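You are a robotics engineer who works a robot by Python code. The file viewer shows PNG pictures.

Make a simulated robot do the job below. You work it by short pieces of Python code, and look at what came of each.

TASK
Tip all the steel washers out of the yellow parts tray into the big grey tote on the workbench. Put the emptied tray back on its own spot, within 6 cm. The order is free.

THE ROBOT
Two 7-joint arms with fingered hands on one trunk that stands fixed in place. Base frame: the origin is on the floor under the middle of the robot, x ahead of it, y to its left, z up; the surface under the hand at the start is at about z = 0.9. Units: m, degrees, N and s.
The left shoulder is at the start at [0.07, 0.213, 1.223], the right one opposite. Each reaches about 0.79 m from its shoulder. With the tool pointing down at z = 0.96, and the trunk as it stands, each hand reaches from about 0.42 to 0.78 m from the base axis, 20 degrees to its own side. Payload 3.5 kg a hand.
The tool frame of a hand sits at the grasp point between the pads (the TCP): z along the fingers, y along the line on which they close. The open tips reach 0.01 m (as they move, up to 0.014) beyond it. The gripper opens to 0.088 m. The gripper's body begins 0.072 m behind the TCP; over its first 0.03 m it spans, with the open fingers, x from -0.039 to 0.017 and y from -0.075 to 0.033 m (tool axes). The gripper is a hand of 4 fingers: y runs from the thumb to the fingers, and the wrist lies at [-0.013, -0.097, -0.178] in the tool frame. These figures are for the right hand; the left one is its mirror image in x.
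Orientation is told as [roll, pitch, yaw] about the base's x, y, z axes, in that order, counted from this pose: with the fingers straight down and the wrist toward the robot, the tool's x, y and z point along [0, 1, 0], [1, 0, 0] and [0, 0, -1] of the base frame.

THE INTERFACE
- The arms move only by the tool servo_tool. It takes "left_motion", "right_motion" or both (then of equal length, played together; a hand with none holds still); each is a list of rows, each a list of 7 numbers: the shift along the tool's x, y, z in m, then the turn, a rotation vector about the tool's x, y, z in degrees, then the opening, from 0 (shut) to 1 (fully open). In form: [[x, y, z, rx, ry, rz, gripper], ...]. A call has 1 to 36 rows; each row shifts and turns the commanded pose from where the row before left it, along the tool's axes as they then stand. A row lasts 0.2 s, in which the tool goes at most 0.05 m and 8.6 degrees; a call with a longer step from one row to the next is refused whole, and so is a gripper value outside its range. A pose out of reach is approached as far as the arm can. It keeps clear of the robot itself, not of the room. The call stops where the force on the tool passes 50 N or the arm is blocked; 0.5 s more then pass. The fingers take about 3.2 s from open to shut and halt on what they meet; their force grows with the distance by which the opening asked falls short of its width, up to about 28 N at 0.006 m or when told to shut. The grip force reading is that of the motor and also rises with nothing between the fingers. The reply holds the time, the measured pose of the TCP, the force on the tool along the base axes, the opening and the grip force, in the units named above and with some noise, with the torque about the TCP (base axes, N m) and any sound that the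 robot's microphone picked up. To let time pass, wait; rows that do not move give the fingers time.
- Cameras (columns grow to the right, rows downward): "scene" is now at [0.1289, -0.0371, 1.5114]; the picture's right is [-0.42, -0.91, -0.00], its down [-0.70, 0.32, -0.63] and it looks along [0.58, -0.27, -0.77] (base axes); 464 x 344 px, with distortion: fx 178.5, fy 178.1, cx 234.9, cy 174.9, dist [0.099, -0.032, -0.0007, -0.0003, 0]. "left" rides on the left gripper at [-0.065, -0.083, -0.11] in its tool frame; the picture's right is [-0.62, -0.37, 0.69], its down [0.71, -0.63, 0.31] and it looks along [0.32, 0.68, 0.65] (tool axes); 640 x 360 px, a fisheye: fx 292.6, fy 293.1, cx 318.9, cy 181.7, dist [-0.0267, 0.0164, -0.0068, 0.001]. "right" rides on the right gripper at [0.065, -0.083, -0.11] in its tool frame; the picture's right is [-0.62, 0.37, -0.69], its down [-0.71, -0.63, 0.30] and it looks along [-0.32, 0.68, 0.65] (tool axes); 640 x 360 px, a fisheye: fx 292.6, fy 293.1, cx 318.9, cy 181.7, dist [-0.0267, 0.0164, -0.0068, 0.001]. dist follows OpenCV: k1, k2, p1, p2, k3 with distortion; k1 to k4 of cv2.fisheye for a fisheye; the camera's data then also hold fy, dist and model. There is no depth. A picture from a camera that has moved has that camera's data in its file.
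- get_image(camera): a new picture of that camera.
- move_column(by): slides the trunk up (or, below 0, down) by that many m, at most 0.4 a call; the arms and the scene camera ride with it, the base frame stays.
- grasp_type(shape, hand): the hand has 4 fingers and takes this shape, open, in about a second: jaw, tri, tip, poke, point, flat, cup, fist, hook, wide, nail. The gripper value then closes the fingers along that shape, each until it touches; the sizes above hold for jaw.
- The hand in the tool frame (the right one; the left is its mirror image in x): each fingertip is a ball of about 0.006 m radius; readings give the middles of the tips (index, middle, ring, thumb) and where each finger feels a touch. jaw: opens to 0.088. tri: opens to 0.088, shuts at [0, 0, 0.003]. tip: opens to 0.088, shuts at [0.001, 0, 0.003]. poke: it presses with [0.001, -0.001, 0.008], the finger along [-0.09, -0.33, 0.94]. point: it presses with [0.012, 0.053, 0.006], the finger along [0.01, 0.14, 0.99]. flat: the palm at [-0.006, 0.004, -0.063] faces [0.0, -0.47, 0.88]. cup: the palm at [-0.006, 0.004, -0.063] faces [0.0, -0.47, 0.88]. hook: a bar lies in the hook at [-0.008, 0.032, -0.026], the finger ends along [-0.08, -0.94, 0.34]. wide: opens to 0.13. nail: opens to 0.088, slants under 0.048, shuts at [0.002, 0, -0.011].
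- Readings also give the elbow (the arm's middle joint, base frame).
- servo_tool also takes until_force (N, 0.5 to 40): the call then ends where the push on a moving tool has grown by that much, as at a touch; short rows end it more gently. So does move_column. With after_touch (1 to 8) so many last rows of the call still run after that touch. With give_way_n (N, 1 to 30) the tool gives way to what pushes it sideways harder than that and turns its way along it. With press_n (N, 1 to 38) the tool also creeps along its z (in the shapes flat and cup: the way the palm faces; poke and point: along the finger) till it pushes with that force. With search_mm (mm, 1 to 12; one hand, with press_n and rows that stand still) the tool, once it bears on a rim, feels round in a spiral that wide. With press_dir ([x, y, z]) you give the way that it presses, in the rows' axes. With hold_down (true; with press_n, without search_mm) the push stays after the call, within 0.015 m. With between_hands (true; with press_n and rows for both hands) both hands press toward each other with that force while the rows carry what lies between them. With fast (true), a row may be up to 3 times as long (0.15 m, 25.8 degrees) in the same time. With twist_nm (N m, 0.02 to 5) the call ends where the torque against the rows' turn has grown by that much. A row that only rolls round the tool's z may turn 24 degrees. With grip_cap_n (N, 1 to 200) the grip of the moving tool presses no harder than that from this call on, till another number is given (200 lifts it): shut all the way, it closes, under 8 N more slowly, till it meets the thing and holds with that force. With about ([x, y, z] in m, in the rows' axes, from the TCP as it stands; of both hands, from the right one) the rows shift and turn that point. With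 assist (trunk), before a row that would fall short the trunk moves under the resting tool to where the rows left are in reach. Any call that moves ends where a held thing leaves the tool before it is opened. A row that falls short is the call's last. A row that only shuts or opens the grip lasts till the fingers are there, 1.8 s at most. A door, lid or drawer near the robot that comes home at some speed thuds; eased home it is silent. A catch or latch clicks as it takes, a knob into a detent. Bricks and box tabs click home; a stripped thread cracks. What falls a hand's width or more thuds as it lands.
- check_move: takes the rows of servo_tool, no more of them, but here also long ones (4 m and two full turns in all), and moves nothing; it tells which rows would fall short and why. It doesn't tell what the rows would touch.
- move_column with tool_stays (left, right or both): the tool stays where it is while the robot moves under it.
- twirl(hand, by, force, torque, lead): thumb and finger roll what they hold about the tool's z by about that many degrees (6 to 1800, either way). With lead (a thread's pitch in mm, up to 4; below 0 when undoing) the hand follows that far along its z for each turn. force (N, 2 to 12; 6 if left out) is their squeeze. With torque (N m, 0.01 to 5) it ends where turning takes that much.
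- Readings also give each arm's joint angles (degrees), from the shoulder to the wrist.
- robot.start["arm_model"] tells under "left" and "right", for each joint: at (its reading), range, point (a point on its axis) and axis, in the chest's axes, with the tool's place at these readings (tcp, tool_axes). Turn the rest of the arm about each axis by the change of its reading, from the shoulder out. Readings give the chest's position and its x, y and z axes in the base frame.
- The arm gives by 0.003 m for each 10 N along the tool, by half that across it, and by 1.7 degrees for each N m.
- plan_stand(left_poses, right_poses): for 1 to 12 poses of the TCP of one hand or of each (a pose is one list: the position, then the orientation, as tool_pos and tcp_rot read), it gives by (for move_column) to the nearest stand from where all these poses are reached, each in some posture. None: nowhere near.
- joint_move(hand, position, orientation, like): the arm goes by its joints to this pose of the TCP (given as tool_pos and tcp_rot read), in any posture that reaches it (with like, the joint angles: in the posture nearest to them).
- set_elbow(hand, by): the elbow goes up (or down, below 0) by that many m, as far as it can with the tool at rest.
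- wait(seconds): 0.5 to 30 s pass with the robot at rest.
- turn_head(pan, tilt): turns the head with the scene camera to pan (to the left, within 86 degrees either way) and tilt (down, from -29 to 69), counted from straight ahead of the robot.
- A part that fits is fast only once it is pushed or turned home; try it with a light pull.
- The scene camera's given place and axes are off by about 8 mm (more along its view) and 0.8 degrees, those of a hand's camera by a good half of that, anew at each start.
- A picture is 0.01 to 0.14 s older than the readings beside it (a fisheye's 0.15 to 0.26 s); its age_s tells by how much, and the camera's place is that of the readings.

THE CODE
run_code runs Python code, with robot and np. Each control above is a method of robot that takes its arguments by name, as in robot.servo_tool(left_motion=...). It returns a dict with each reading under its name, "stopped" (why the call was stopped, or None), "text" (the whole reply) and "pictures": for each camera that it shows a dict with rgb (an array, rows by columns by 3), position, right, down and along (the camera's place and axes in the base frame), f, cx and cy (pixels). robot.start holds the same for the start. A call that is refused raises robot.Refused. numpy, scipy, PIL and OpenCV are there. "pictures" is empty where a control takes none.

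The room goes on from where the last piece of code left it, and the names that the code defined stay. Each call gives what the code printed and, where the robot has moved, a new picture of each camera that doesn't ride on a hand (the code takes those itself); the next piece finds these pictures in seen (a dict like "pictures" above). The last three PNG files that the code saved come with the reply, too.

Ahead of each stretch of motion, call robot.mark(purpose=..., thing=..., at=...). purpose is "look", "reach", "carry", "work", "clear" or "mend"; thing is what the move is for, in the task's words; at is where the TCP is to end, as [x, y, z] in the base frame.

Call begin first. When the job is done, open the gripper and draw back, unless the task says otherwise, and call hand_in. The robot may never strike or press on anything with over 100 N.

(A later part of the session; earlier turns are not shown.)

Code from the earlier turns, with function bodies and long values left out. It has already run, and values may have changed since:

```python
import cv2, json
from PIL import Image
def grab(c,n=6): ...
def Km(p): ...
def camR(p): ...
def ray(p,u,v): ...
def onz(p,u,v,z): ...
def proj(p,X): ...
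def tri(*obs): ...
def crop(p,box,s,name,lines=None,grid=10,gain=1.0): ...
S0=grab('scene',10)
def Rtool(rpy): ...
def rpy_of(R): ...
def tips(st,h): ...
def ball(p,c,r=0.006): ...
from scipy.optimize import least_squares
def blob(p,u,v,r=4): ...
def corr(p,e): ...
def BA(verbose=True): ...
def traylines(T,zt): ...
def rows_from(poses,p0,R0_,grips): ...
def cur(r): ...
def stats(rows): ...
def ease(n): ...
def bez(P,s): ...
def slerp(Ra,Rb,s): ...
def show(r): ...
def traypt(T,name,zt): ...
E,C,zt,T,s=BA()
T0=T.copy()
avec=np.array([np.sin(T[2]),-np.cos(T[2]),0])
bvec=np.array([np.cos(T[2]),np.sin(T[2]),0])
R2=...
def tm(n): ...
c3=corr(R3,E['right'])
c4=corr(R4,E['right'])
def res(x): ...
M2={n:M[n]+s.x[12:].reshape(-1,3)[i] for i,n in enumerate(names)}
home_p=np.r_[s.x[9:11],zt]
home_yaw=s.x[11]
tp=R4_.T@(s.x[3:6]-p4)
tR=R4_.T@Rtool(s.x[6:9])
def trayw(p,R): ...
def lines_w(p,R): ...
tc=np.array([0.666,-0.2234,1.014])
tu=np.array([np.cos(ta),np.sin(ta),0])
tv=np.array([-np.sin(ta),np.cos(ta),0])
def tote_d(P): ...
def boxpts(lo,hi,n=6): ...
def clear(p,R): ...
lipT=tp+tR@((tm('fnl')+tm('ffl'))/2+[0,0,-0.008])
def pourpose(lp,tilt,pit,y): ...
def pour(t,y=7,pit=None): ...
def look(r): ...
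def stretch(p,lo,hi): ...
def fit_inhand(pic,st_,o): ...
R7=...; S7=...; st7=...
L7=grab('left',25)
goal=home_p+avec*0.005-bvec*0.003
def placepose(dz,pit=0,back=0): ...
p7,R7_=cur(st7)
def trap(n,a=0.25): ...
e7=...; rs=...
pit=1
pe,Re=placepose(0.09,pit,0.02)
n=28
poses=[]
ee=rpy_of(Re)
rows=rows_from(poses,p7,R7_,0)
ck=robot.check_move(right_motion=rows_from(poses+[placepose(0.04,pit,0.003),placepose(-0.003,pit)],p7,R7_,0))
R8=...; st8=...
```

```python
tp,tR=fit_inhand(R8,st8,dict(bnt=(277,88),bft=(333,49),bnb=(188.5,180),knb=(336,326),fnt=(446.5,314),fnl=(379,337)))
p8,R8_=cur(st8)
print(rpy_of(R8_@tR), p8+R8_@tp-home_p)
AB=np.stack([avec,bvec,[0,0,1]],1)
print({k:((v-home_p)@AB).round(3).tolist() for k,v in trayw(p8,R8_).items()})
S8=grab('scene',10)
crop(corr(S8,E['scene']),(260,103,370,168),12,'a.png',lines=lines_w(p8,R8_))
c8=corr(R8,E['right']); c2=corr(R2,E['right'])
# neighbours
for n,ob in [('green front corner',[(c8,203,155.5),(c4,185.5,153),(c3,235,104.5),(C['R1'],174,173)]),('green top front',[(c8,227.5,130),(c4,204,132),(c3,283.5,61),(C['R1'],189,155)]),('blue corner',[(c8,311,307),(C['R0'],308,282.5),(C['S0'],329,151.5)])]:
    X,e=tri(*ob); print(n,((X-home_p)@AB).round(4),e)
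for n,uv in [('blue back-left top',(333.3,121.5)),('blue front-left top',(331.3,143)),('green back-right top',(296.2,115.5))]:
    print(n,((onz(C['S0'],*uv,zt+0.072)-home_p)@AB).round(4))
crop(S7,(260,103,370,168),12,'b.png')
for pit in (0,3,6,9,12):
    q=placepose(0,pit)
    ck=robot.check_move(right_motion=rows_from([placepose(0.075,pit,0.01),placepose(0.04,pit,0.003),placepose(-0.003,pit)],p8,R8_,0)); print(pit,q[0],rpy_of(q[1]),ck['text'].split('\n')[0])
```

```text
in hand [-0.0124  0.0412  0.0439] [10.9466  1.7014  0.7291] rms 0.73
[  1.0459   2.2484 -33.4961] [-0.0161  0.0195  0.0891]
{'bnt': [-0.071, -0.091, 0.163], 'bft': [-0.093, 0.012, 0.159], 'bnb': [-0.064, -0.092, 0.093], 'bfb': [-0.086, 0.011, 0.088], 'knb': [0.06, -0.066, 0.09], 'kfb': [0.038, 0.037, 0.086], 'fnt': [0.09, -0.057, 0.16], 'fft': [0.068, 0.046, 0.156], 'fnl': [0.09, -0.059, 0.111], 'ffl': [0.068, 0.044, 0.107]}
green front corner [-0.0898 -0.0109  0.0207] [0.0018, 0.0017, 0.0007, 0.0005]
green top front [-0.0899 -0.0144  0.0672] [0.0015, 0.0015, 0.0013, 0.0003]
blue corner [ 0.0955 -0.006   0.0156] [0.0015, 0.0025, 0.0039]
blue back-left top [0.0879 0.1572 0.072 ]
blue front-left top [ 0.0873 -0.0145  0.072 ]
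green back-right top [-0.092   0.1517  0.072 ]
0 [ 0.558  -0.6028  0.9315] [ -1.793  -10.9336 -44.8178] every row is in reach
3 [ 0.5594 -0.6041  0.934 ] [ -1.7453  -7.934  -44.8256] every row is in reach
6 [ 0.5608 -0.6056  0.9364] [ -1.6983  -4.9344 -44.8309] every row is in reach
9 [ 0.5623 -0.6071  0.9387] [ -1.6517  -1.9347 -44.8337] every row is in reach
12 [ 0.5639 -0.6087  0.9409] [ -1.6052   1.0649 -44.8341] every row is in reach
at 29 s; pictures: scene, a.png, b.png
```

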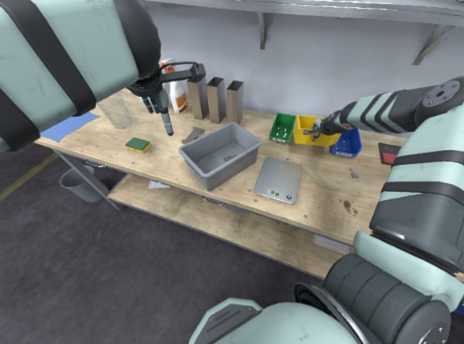

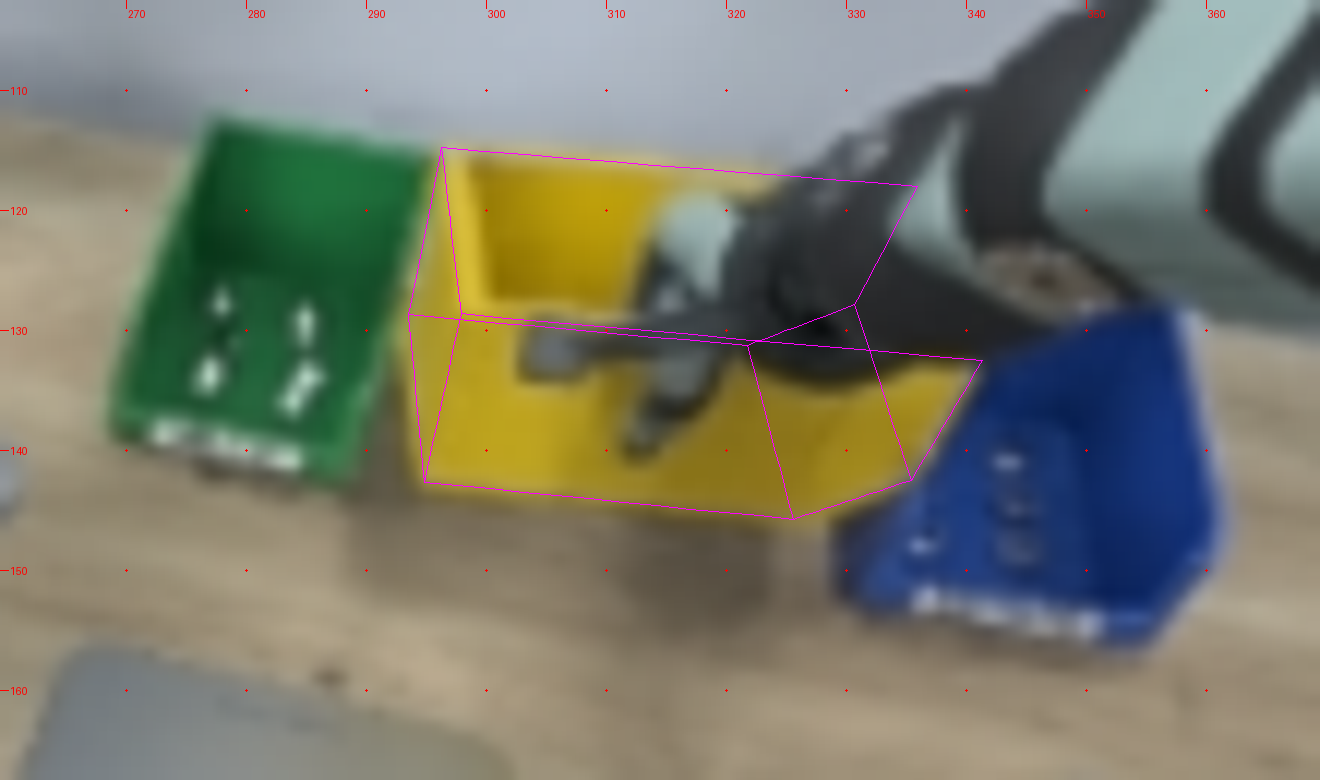

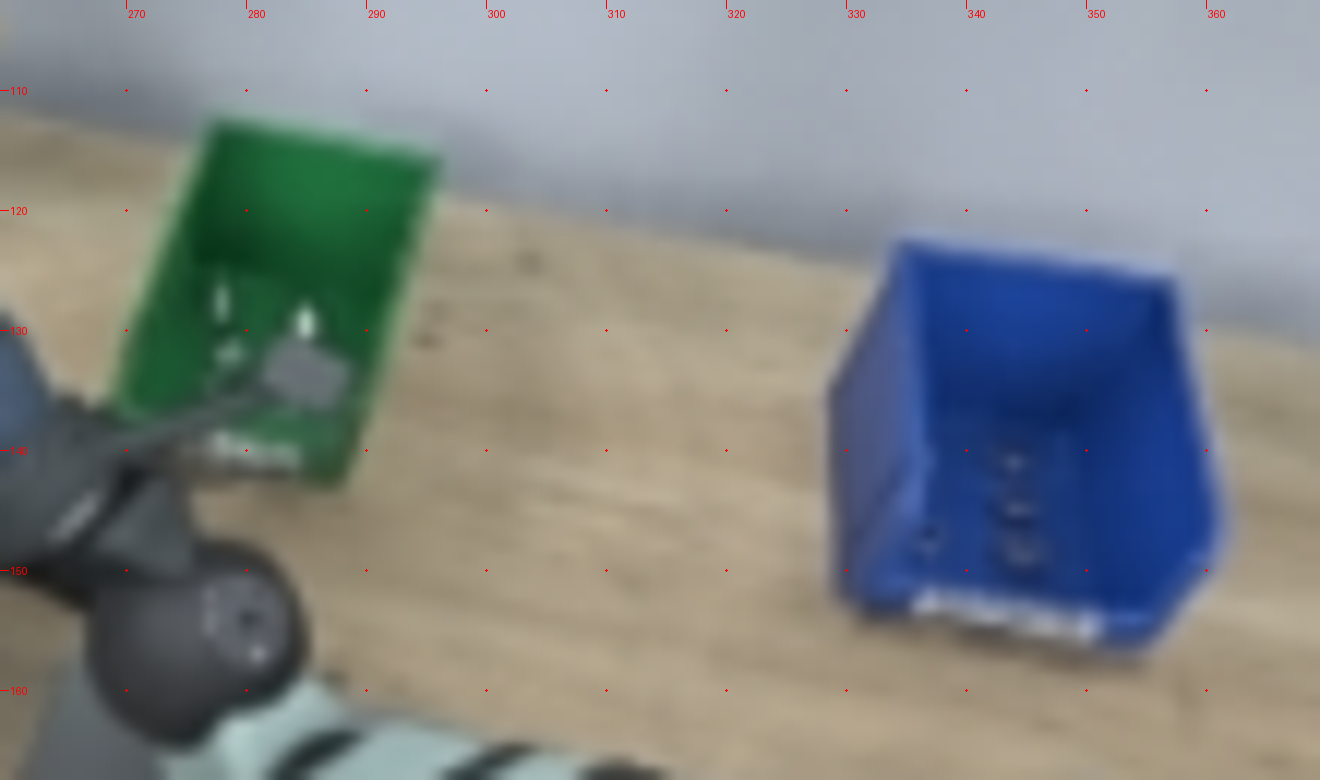

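```python
goal=home_p+avec*0.0035-bvec*0.003
pit=1
pe,Re=placepose(0.06,pit,0.002)
poses=[(bez([p8,pe+[0,0,0.028],pe],s),slerp(R8_,Re,min(1,s*1.3))) for s in ease(7)]
rows=rows_from(poses,p8,R8_,0); print(stats(rows))
robot.mark(purpose='carry',thing='yellow parts tray',at=[float(x) for x in placepose(0,pit)[0]])
r=robot.servo_tool(right_motion=rows); show(r); st9=r
robot.get_image(camera='right')
R9=grab('right',5); S9=grab('scene',8)
crop(R9,(130,0,500,360),4,'c.png',gain=1.3)
crop(corr(S9,E['scene']),(260,103,370,168),12,'a.png',lines=lines_w(*cur(r)))
```

```text
(7, np.float64(0.0084), np.float64(3.4))
time: 31.1
right_tool_pos: [0.5586, -0.599, 0.9935]
right_tcp_rot: [-1.7, -10.0, -44.6]
right_wrist_force: [-0.2, -0.2, -0.6]
right_wrist_torque: [0.04, -0.01, 0.03]
right_finger_gap: 0.0
right_grasp_force: 28.6
right_shape: jaw
right_fingertips: [[0.0051, 0.0008, 0.0032], [-0.0102, 0.001, 0.003], [-0.0231, 0.0014, 0.001], [-0.0023, -0.0079, 0.0026]]
right_touch: [[0.0052, -0.0021, 0.0031], [-0.0103, -0.002, 0.0033], [-0.0233, -0.0011, -0.0002], [-0.0023, -0.0048, 0.0016]]
right_joint angles: [129.5, 42.3, -4.2, 76.4, 21.1, 6.4, -10.5]
right_elbow: [0.2563, -0.4125, 1.3391]
right joints allow a turn about the tool's z of: [60.0, -80.0]
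trunk travel left (down, up): [-0.786, 0.054]
chest position: [0.0028, -0.0017, 1.2238]
chest axes: [[1.0, 0.0, -0.0032], [0.0, 1.0, 0.0023], [0.0032, -0.0023, 1.0]]
head pan, tilt: [-24.8, 50.5]
at 31 s; pictures: scene, c.png, a.png
```

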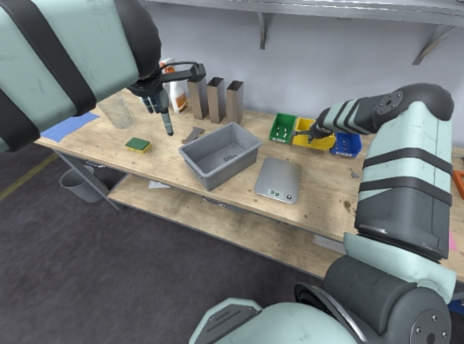

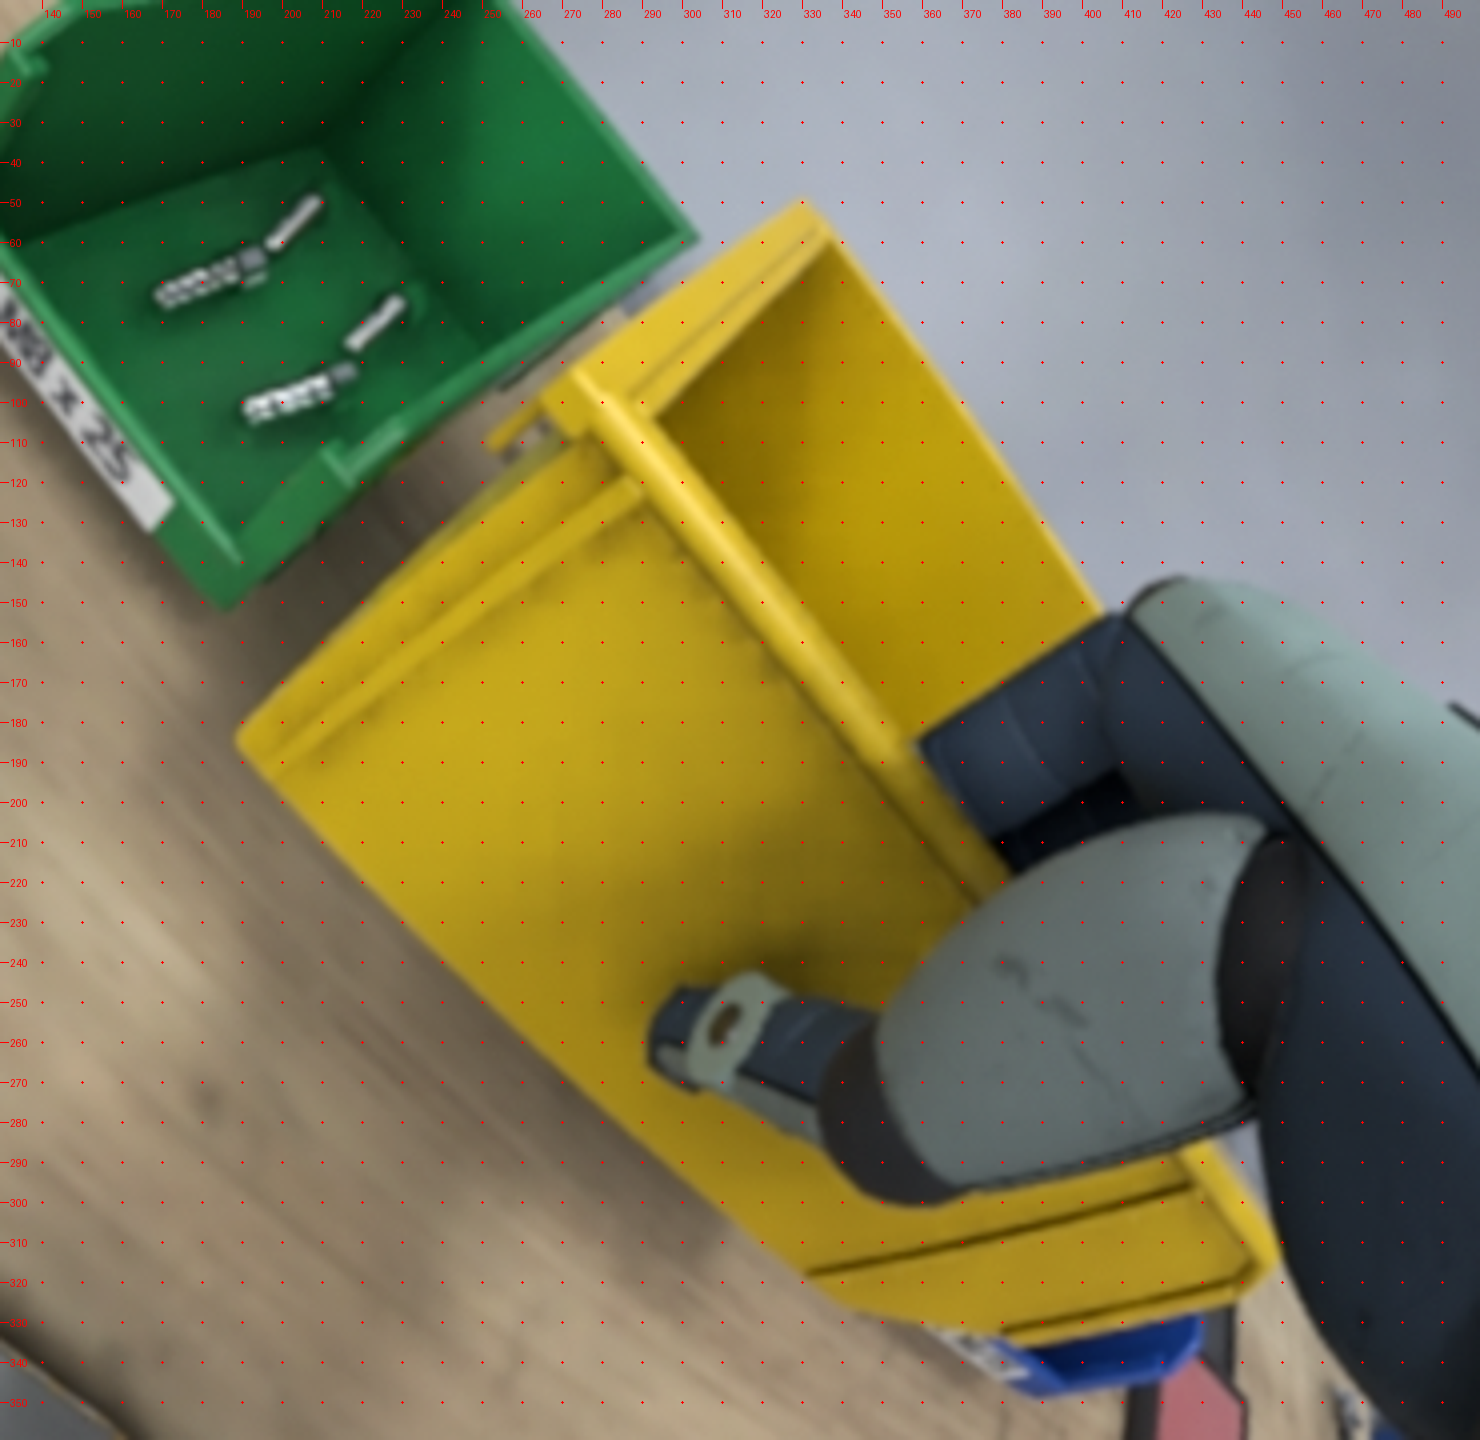

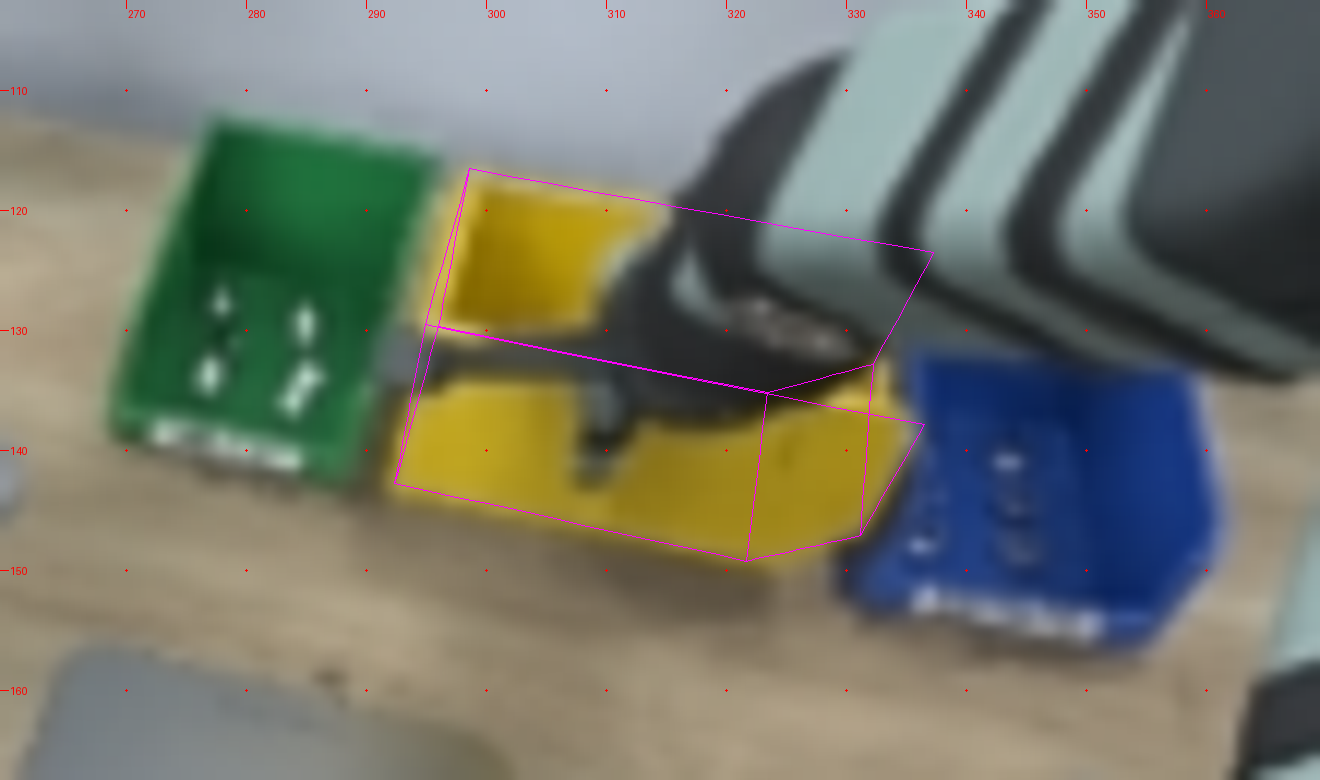

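```python
tp,tR=fit_inhand(R9,st9,dict(bnt=(273,90.5),bft=(330.5,48.5),bnb=(188,184),knb=(339,326),fnt=(450,312.5),fnl=(382,336.5)))
p9,R9_=cur(st9)
print(rpy_of(R9_@tR),{k:((v-home_p)@AB).round(3).tolist() for k,v in trayw(p9,R9_).items()})
goal=home_p+avec*0.004-bvec*0.003
pe,Re=placepose(-0.006,0)
n=14
poses=[(bez([p9,pe+[0,0,0.045],pe+[0,0,0.022],pe],s),slerp(R9_,Re,min(1,s*2.5))) for s in np.arange(1,n+1)/n]
rows=rows_from(poses,p9,R9_,0); print(stats(rows),pe,rpy_of(Re))
robot.mark(purpose='carry',thing='yellow parts tray',at=[float(x) for x in placepose(0,0)[0]])
r=robot.servo_tool(right_motion=rows,until_force=2.5); show(r); st10=r
robot.get_image(camera='right')
R10=grab('right',5); S10=grab('scene',8)
print({k:((v-home_p)@AB).round(3).tolist() for k,v in trayw(*cur(r)).items()})
crop(R10,(130,0,500,360),4,'c.png',gain=1.3)
crop(corr(S10,E['scene']),(260,103,370,168),12,'a.png',lines=traylines(T0,zt))
```

```text
in hand [-0.0117  0.0415  0.0416] [10.7732  0.5699 -0.0078] rms 0.7
[ -1.1077   0.7701 -44.8566] {'bnt': [-0.082, -0.058, 0.133], 'bft': [-0.083, 0.047, 0.132], 'bnb': [-0.073, -0.059, 0.063], 'bfb': [-0.074, 0.046, 0.061], 'knb': [0.054, -0.058, 0.065], 'kfb': [0.053, 0.047, 0.064], 'fnt': [0.083, -0.057, 0.137], 'fft': [0.082, 0.048, 0.135], 'fnl': [0.084, -0.057, 0.087], 'ffl': [0.083, 0.048, 0.086]}
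(14, np.float64(0.0054), np.float64(0.29)) [ 0.5584 -0.603   0.9236] [ -0.576  -10.773  -45.6743]
time: 34.4
right_tool_pos: [0.5593, -0.602, 0.9327]
right_tcp_rot: [-0.8, -10.7, -45.8]
right_wrist_force: [0.6, 0.0, -0.8]
right_wrist_torque: [0.09, -0.03, 0.01]
right_finger_gap: 0.0
right_grasp_force: 27.8
right_shape: jaw
right_fingertips: [[0.0051, 0.0008, 0.0032], [-0.0103, 0.0016, 0.0024], [-0.0233, 0.0, 0.0003], [-0.001, -0.0083, 0.0021]]
right_touch: [[0.0052, -0.002, 0.0027], [-0.0094, -0.0032, 0.0036], [-0.0231, -0.0039, -0.0017], [-0.001, -0.0046, 0.0021]]
right_joint angles: [117.6, 43.5, -0.7, 71.7, 16.7, 10.8, -7.3]
right_elbow: [0.2752, -0.4165, 1.2985]
right joints allow a turn about the tool's z of: [50.0, -70.0]
trunk travel left (down, up): [-0.786, 0.054]
chest position: [0.0031, -0.0018, 1.2237]
chest axes: [[1.0, 0.0, -0.0034], [0.0, 1.0, 0.0024], [0.0034, -0.0024, 1.0]]
head pan, tilt: [-24.8, 50.5]
stopped in row 14 (right hand): the force on the tool changed by as much as was asked; the commanded pose now lies on the row's line, as far along as the tool got
{'bnt': [-0.08, -0.055, 0.074], 'bft': [-0.079, 0.05, 0.073], 'bnb': [-0.072, -0.055, 0.003], 'bfb': [-0.071, 0.05, 0.003], 'knb': [0.055, -0.056, 0.003], 'kfb': [0.056, 0.049, 0.003], 'fnt': [0.085, -0.056, 0.074], 'fft': [0.086, 0.049, 0.074], 'fnl': [0.085, -0.056, 0.025], 'ffl': [0.086, 0.049, 0.025]}
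at 34 s; pictures: scene, c.png, a.png
```

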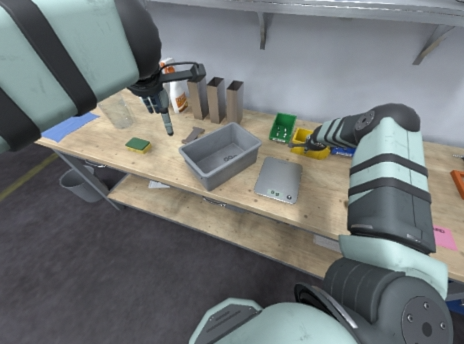

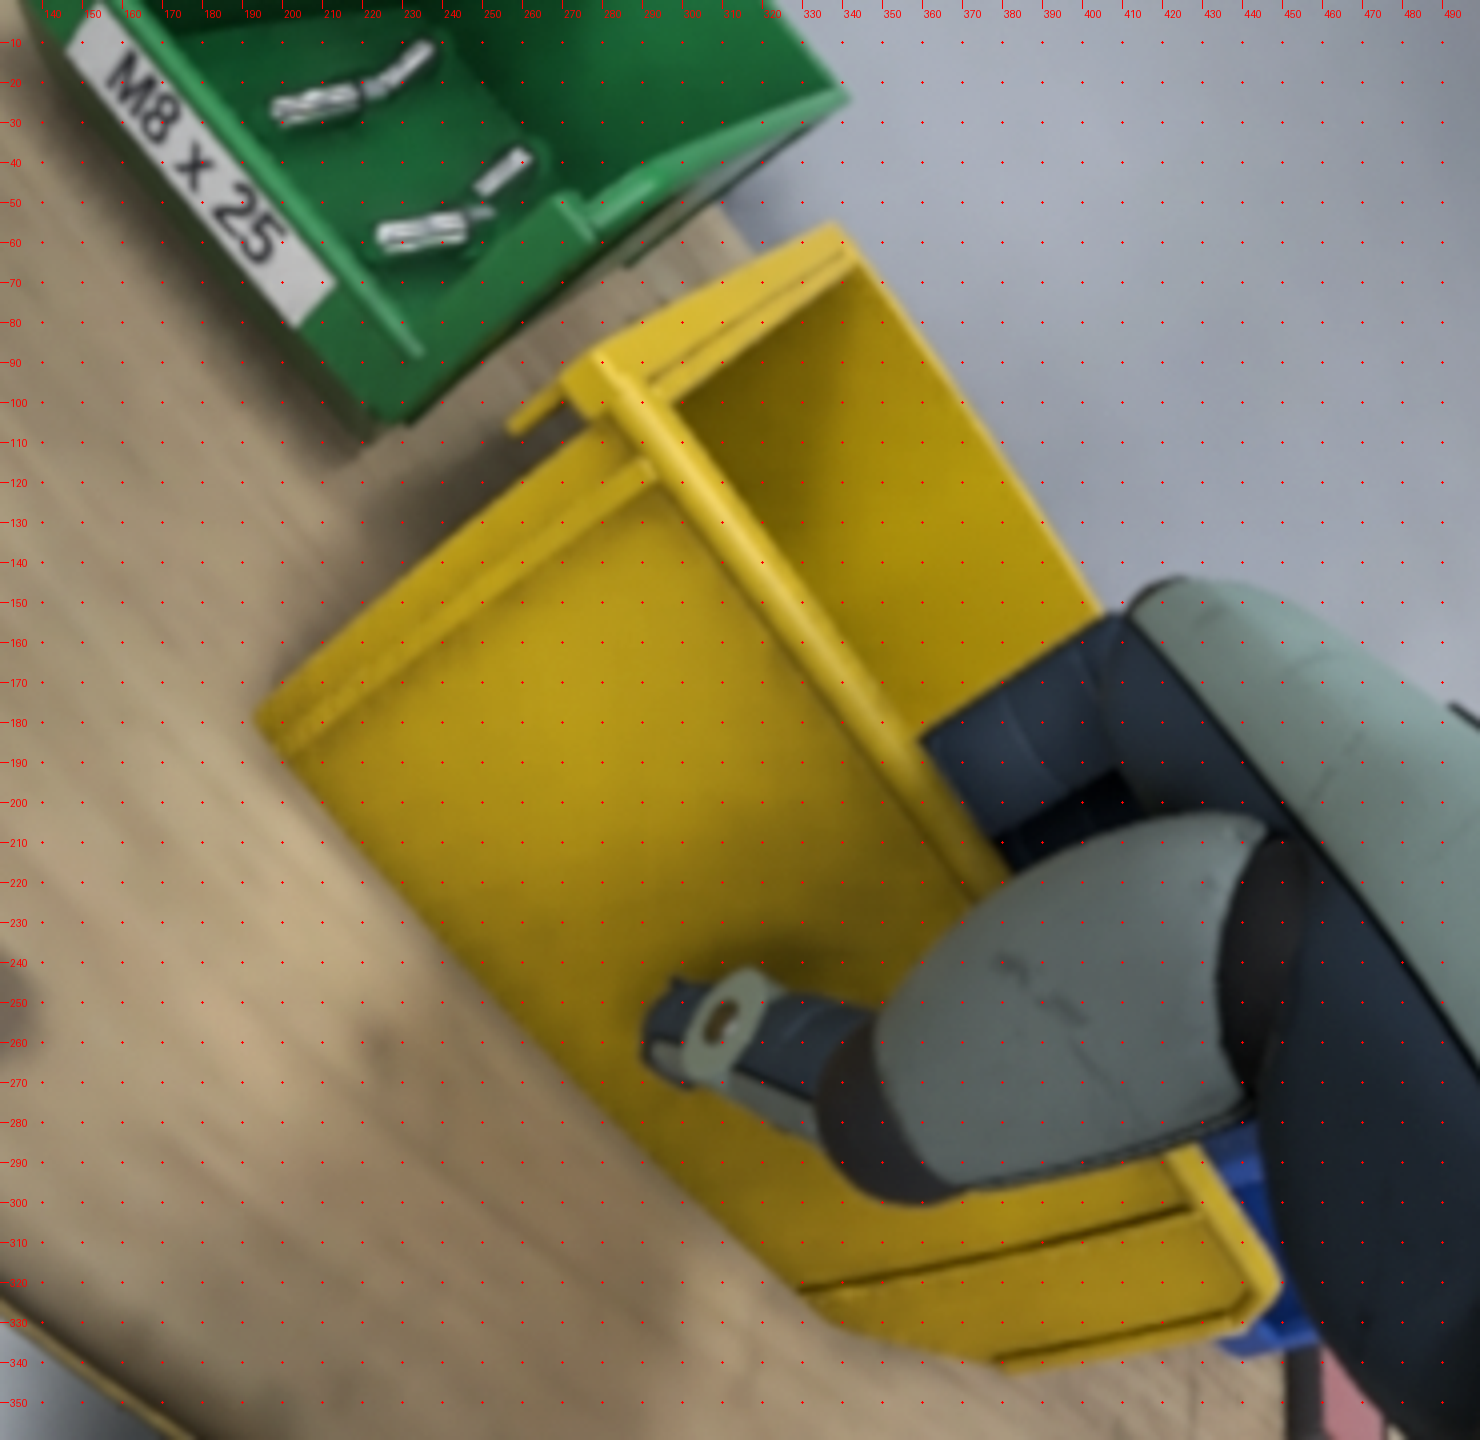

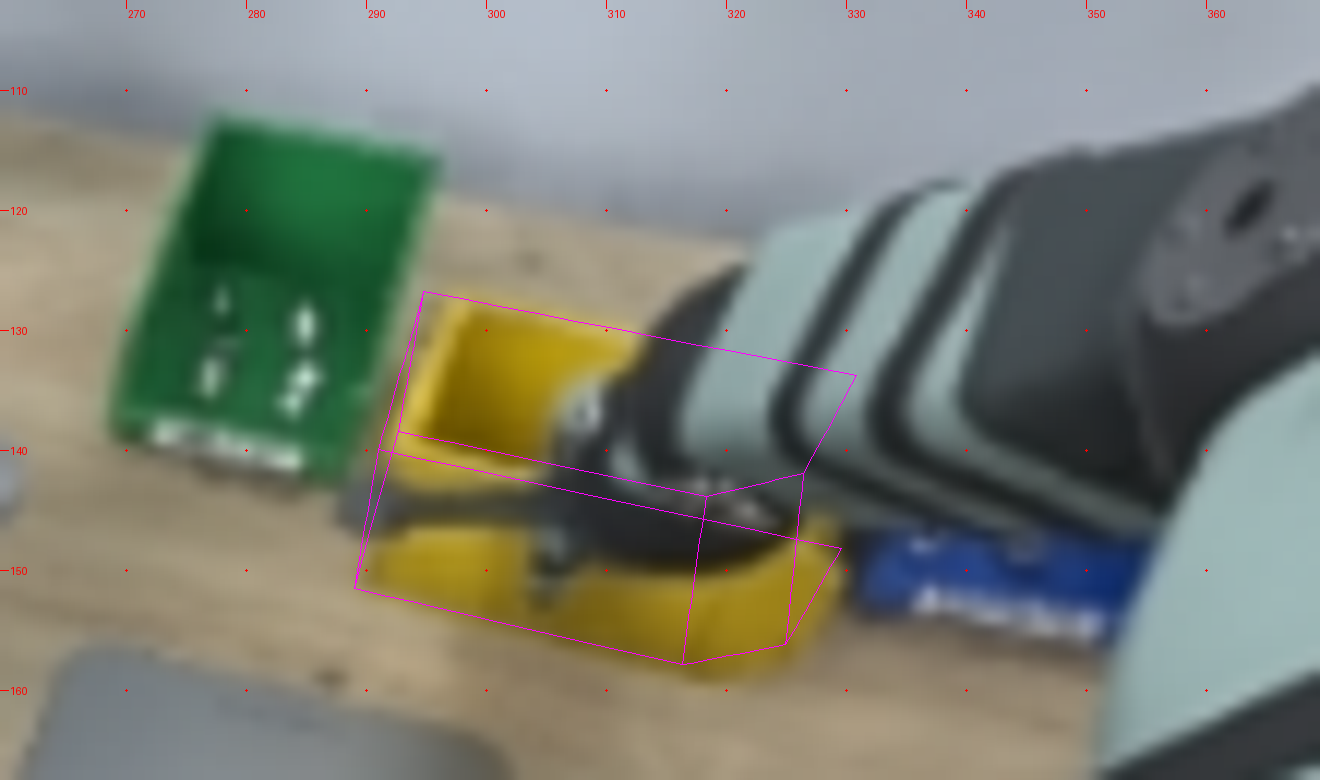

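```python
p10,R10_=cur(st10)
pe=p10+[0,0,0.20]-bvec*0.005
ss=ease(13)
poses=[(p10,R10_)]+[(bez([p10,p10+[0,0,0.1],pe],s),R10_) for s in ss]
gr=[0.4]+[float(np.interp(i,[0,3,12],[0.4,0.42,1.0])) for i in range(13)]
rows=rows_from(poses,p10,R10_,gr); rows[0][:6]=[0.0]*6; print(stats(rows))
ck=robot.check_move(right_motion=rows); print(ck['text'])
if 'every row' in ck['text']:
    robot.mark(purpose='clear',thing='yellow parts tray',at=[float(x) for x in pe])
    r=robot.servo_tool(right_motion=rows); show(r); st11=r
    robot.get_image(camera='right')
    R11=grab('right',8); S11=grab('scene',10)
    crop(R11,(0,0,640,360),2,'b.png',gain=1.3,grid=0)
    crop(R11,(180,110,380,330),5,'c.png',gain=1.4,grid=0)
    crop(corr(S11,E['scene']),(170,103,370,210),7,'a.png',lines=traylines(T0,zt),grid=0)
```

```text
(14, np.float64(0.023), np.float64(0.0))
every row is in reach
right fingertips at the last pose, as now bent (base frame): [[0.558, -0.598, 1.13], [0.548, -0.608, 1.13], [0.537, -0.616, 1.133], [0.548, -0.595, 1.129]]
time: 38.9
right_tool_pos: [0.5529, -0.6008, 1.1321]
right_tcp_rot: [-0.8, -10.7, -45.8]
right_wrist_force: [0.6, 0.3, -0.1]
right_wrist_torque: [-0.02, 0.0, 0.0]
right_finger_gap: 0.0819
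right_grasp_force: 0.0
right_shape: jaw
right_fingertips: [[0.0048, 0.0465, 0.0029], [-0.0082, 0.048, 0.0044], [-0.0247, 0.0472, 0.0013], [0.0003, -0.0475, 0.0012]]
right_joint angles: [148.5, 36.7, -10.1, 77.2, 28.0, -6.8, -13.1]
right_elbow: [0.2184, -0.3944, 1.4077]
right joints allow a turn about the tool's z of: [60.0, -80.0]
trunk travel left (down, up): [-0.786, 0.054]
chest position: [0.0025, -0.0015, 1.2238]
chest axes: [[1.0, 0.0, -0.003], [0.0, 1.0, 0.0021], [0.003, -0.0021, 1.0]]
head pan, tilt: [-24.8, 50.5]
at 39 s; pictures: scene, b.png, c.png, a.png
```

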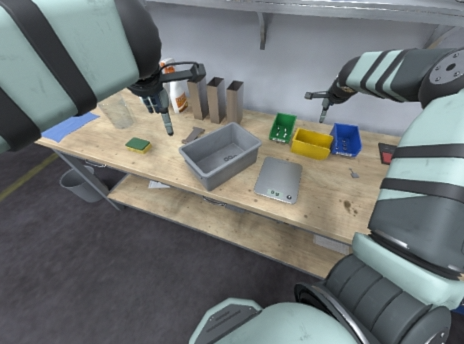

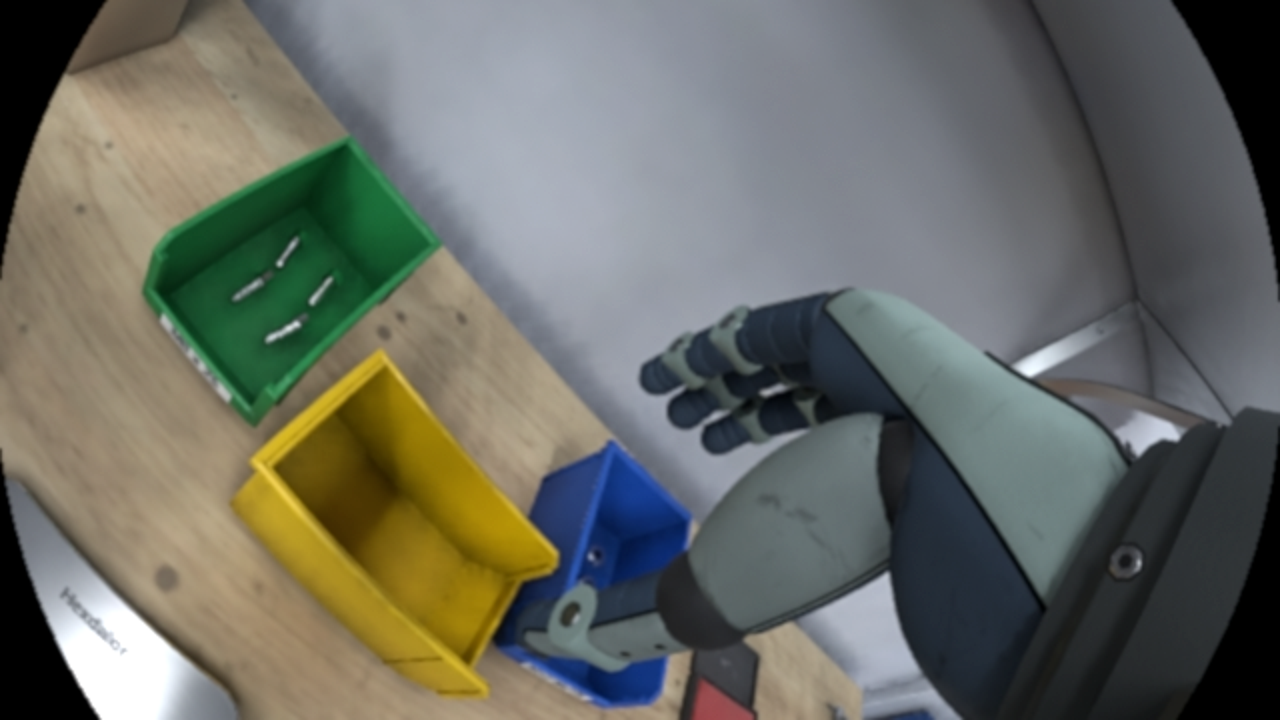

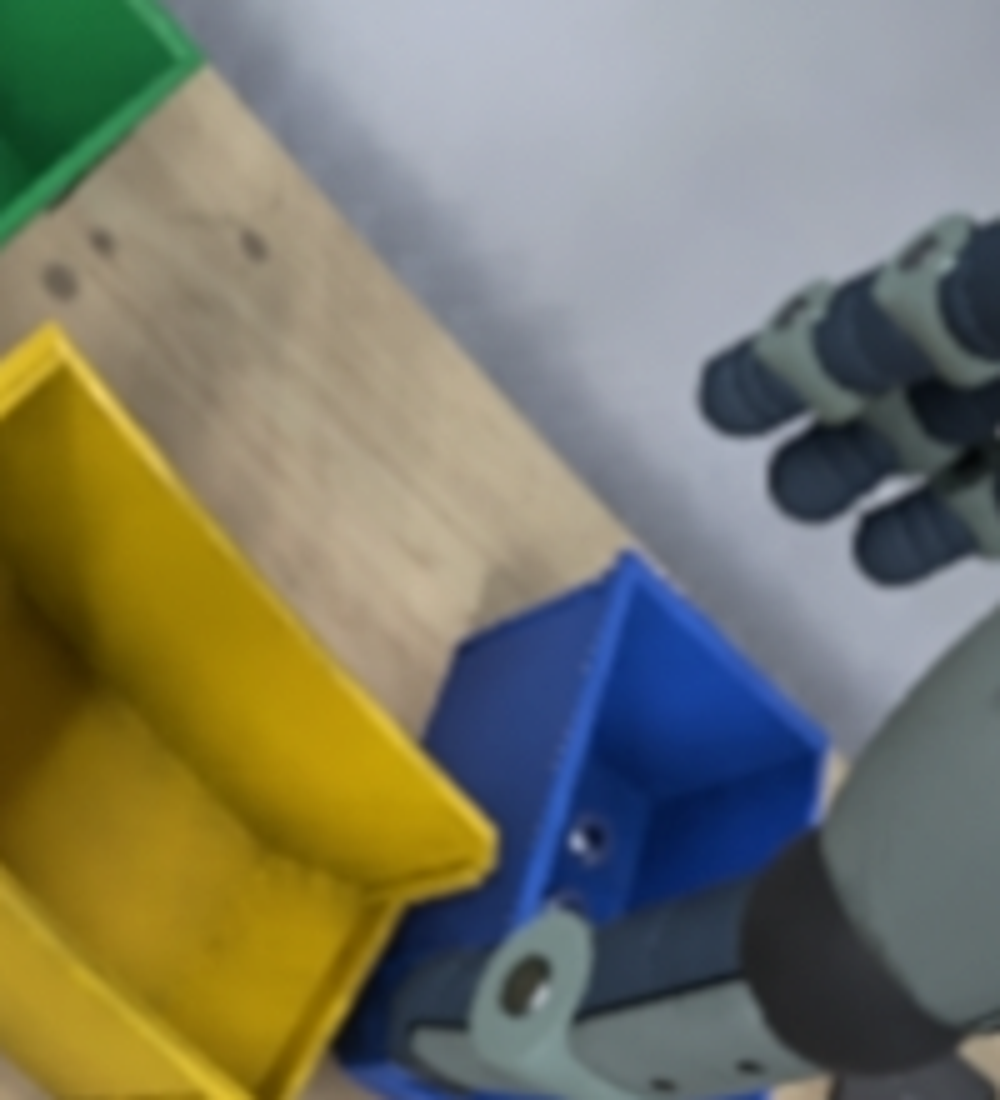

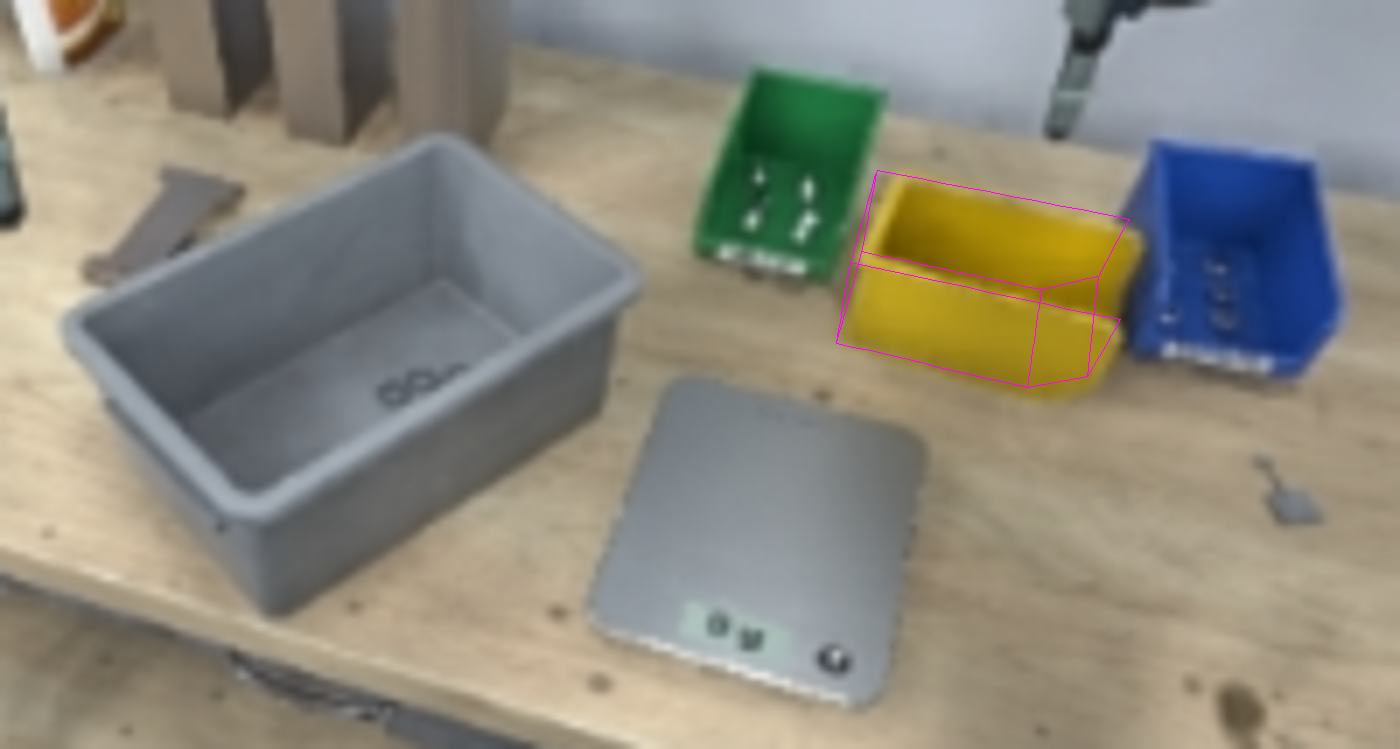

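```python
c11=corr(R11,E['right'])
o=dict(bnt=(125.5,229.5),bft=(190.5,174.5),bnb=(115.5,251),fnt=(244.5,346),fnl=(220,347))
f=lambda x:np.concatenate([proj(c11,np.r_[x[:2],zt]+Rtool([0,0,x[2]])@M2[n])[0]-o[n] for n in o])
s=least_squares(f,np.r_[home_p[:2],home_yaw],x_scale='jac'); print('tray offset',s.x[:2]-home_p[:2],np.linalg.norm(s.x[:2]-home_p[:2]),s.x[2]-home_yaw,np.abs(s.fun).max())
cs=corr(S11,E['scene'])
print('blue front',onz(cs,343.3,153.8,zt+.025)-onz(C['S0'],340.2,153,zt+.025),'back',onz(cs,334.4,122.4,zt+.07)-onz(C['S0'],333.3,121.5,zt+.07))
d=np.abs(S11['rgb'].astype(float)*S0['rgb'][110:230,60:330].mean()/S11['rgb'][110:230,60:330].mean()-S0['rgb'])
Image.fromarray(np.clip(d*5,0,255).astype(np.uint8)).resize((1392,1032),Image.BICUBIC).save('a.png')
crop(R11,(105,165,295,355),5,'c.png',gain=1.5,grid=0)
L11=grab('left',25)
q=stretch(L11,85,170); g=q['rgb'].astype(float); q['rgb']=np.clip(g+1.0*(g-cv2.GaussianBlur(g,(0,0),1.0)),0,255).astype(np.uint8)
crop(q,(493,92,535,132),24,'b.png',grid=0)
```

```text
tray offset [-0.0103 -0.0005] 0.01030918833656432 -5.1473169515433455 2.1469565611039343
blue front [-0.01  -0.008  0.   ] back [-0.0088  0.0013  0.    ]
at 39 s; pictures: a.png, c.png, b.png
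```

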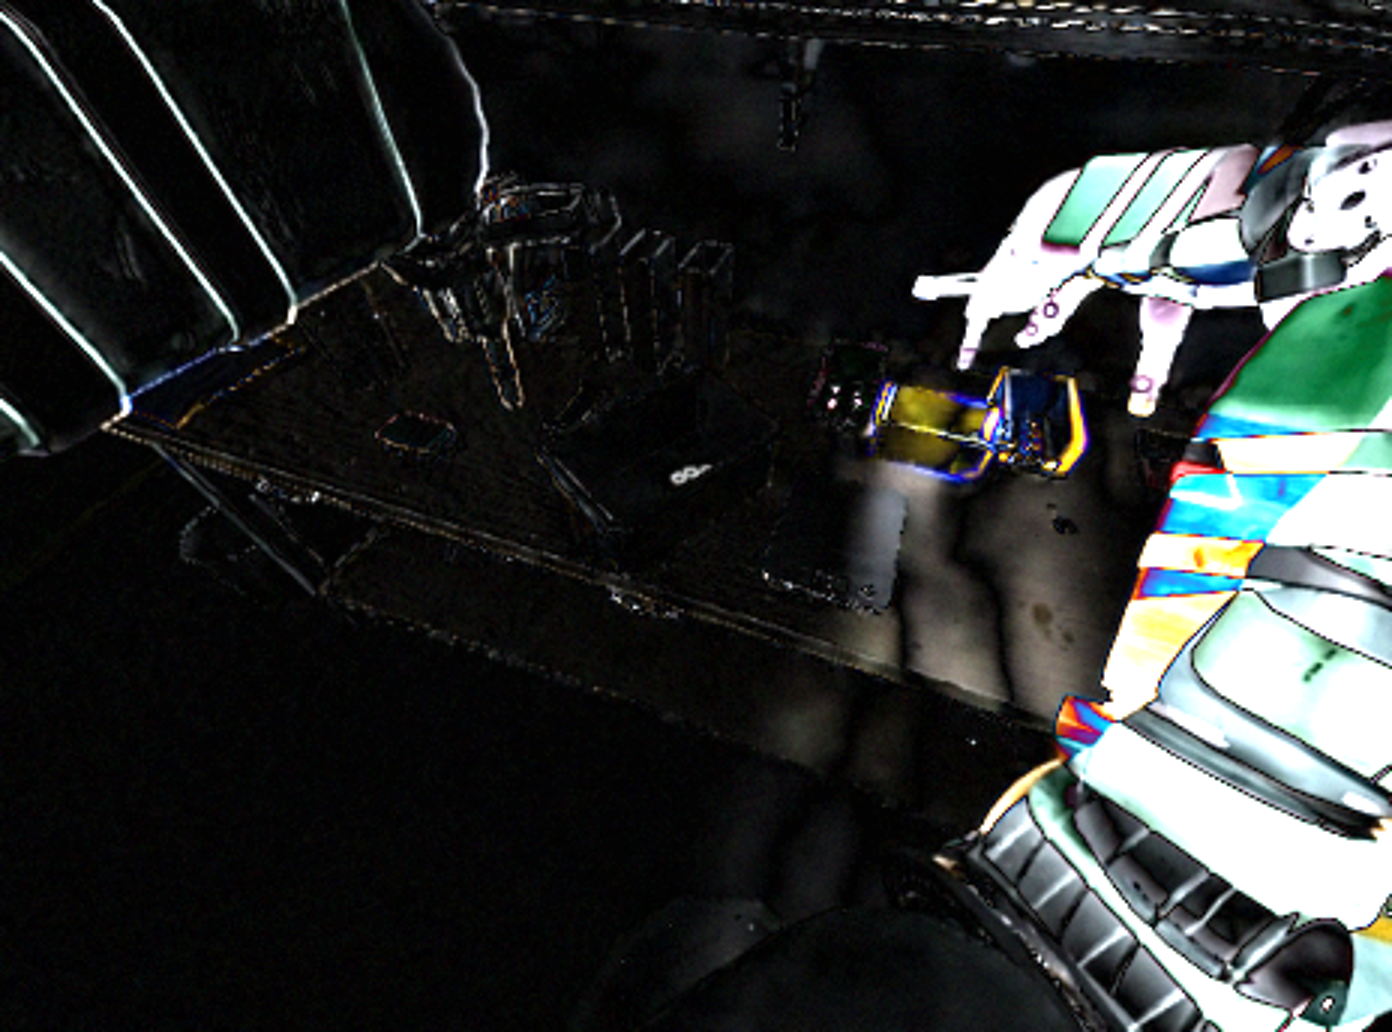

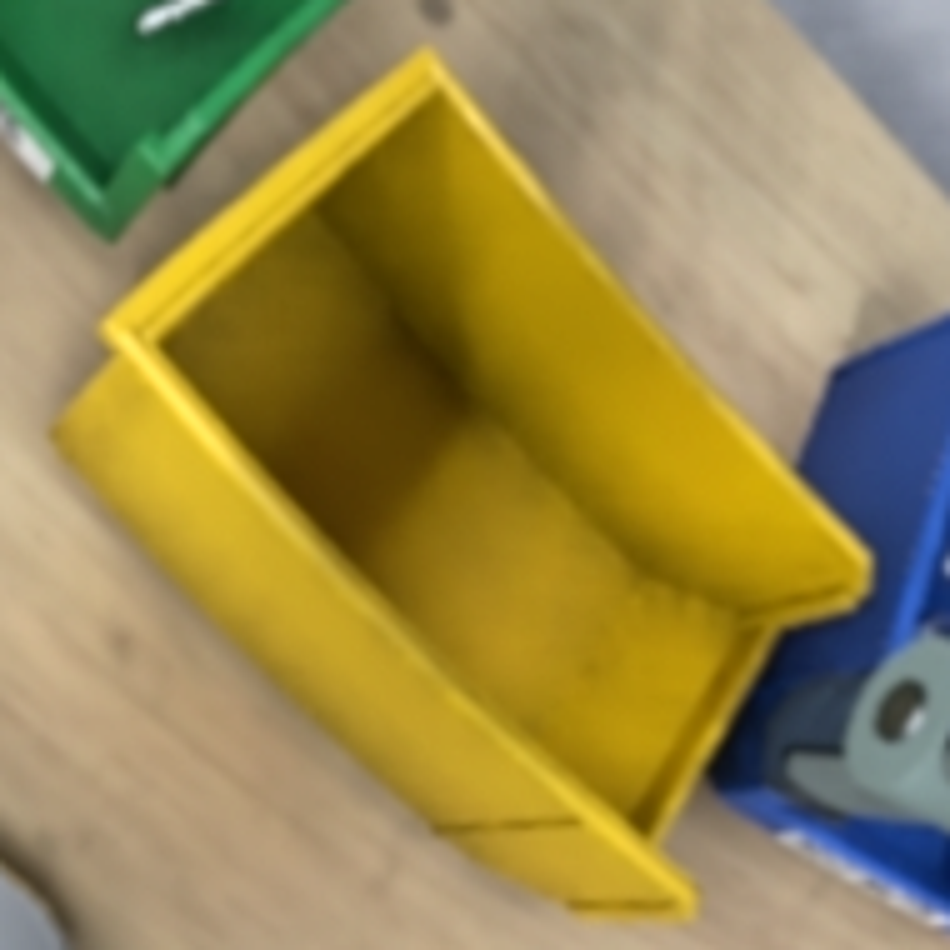

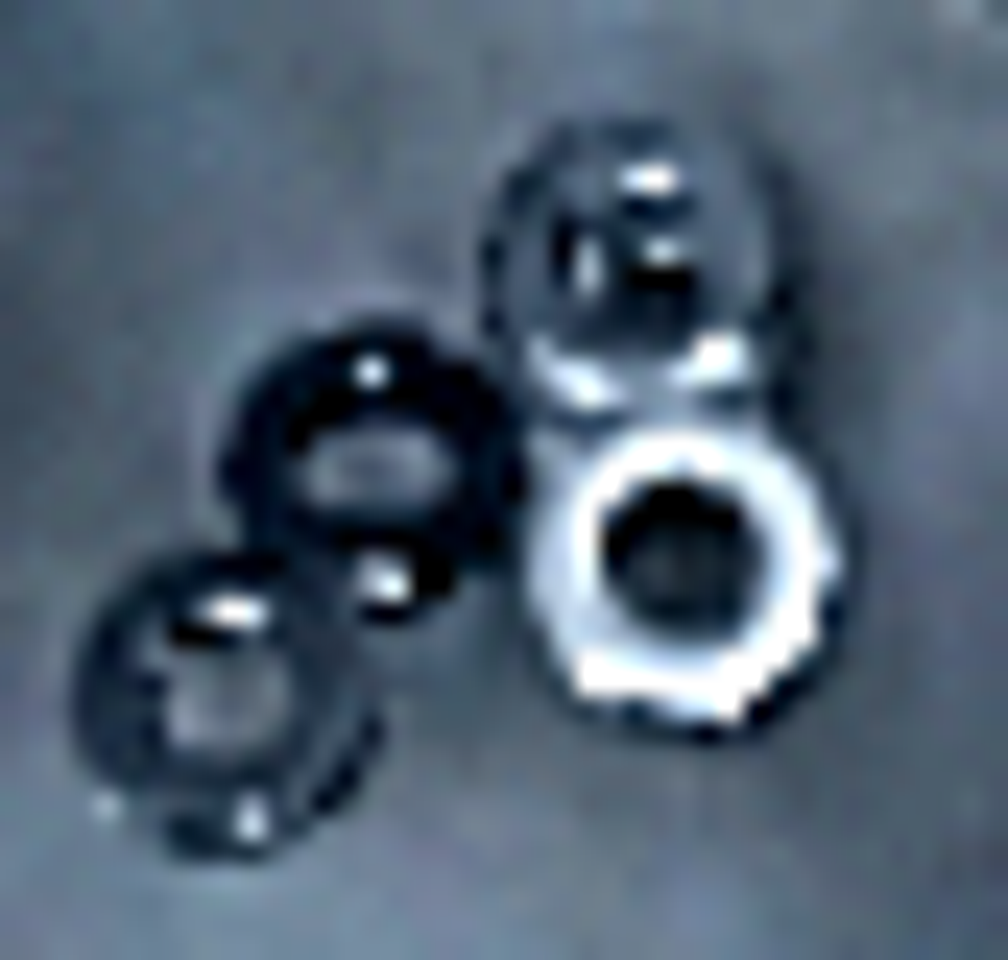

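Request:
hand_in()

```text
Handed in.
```

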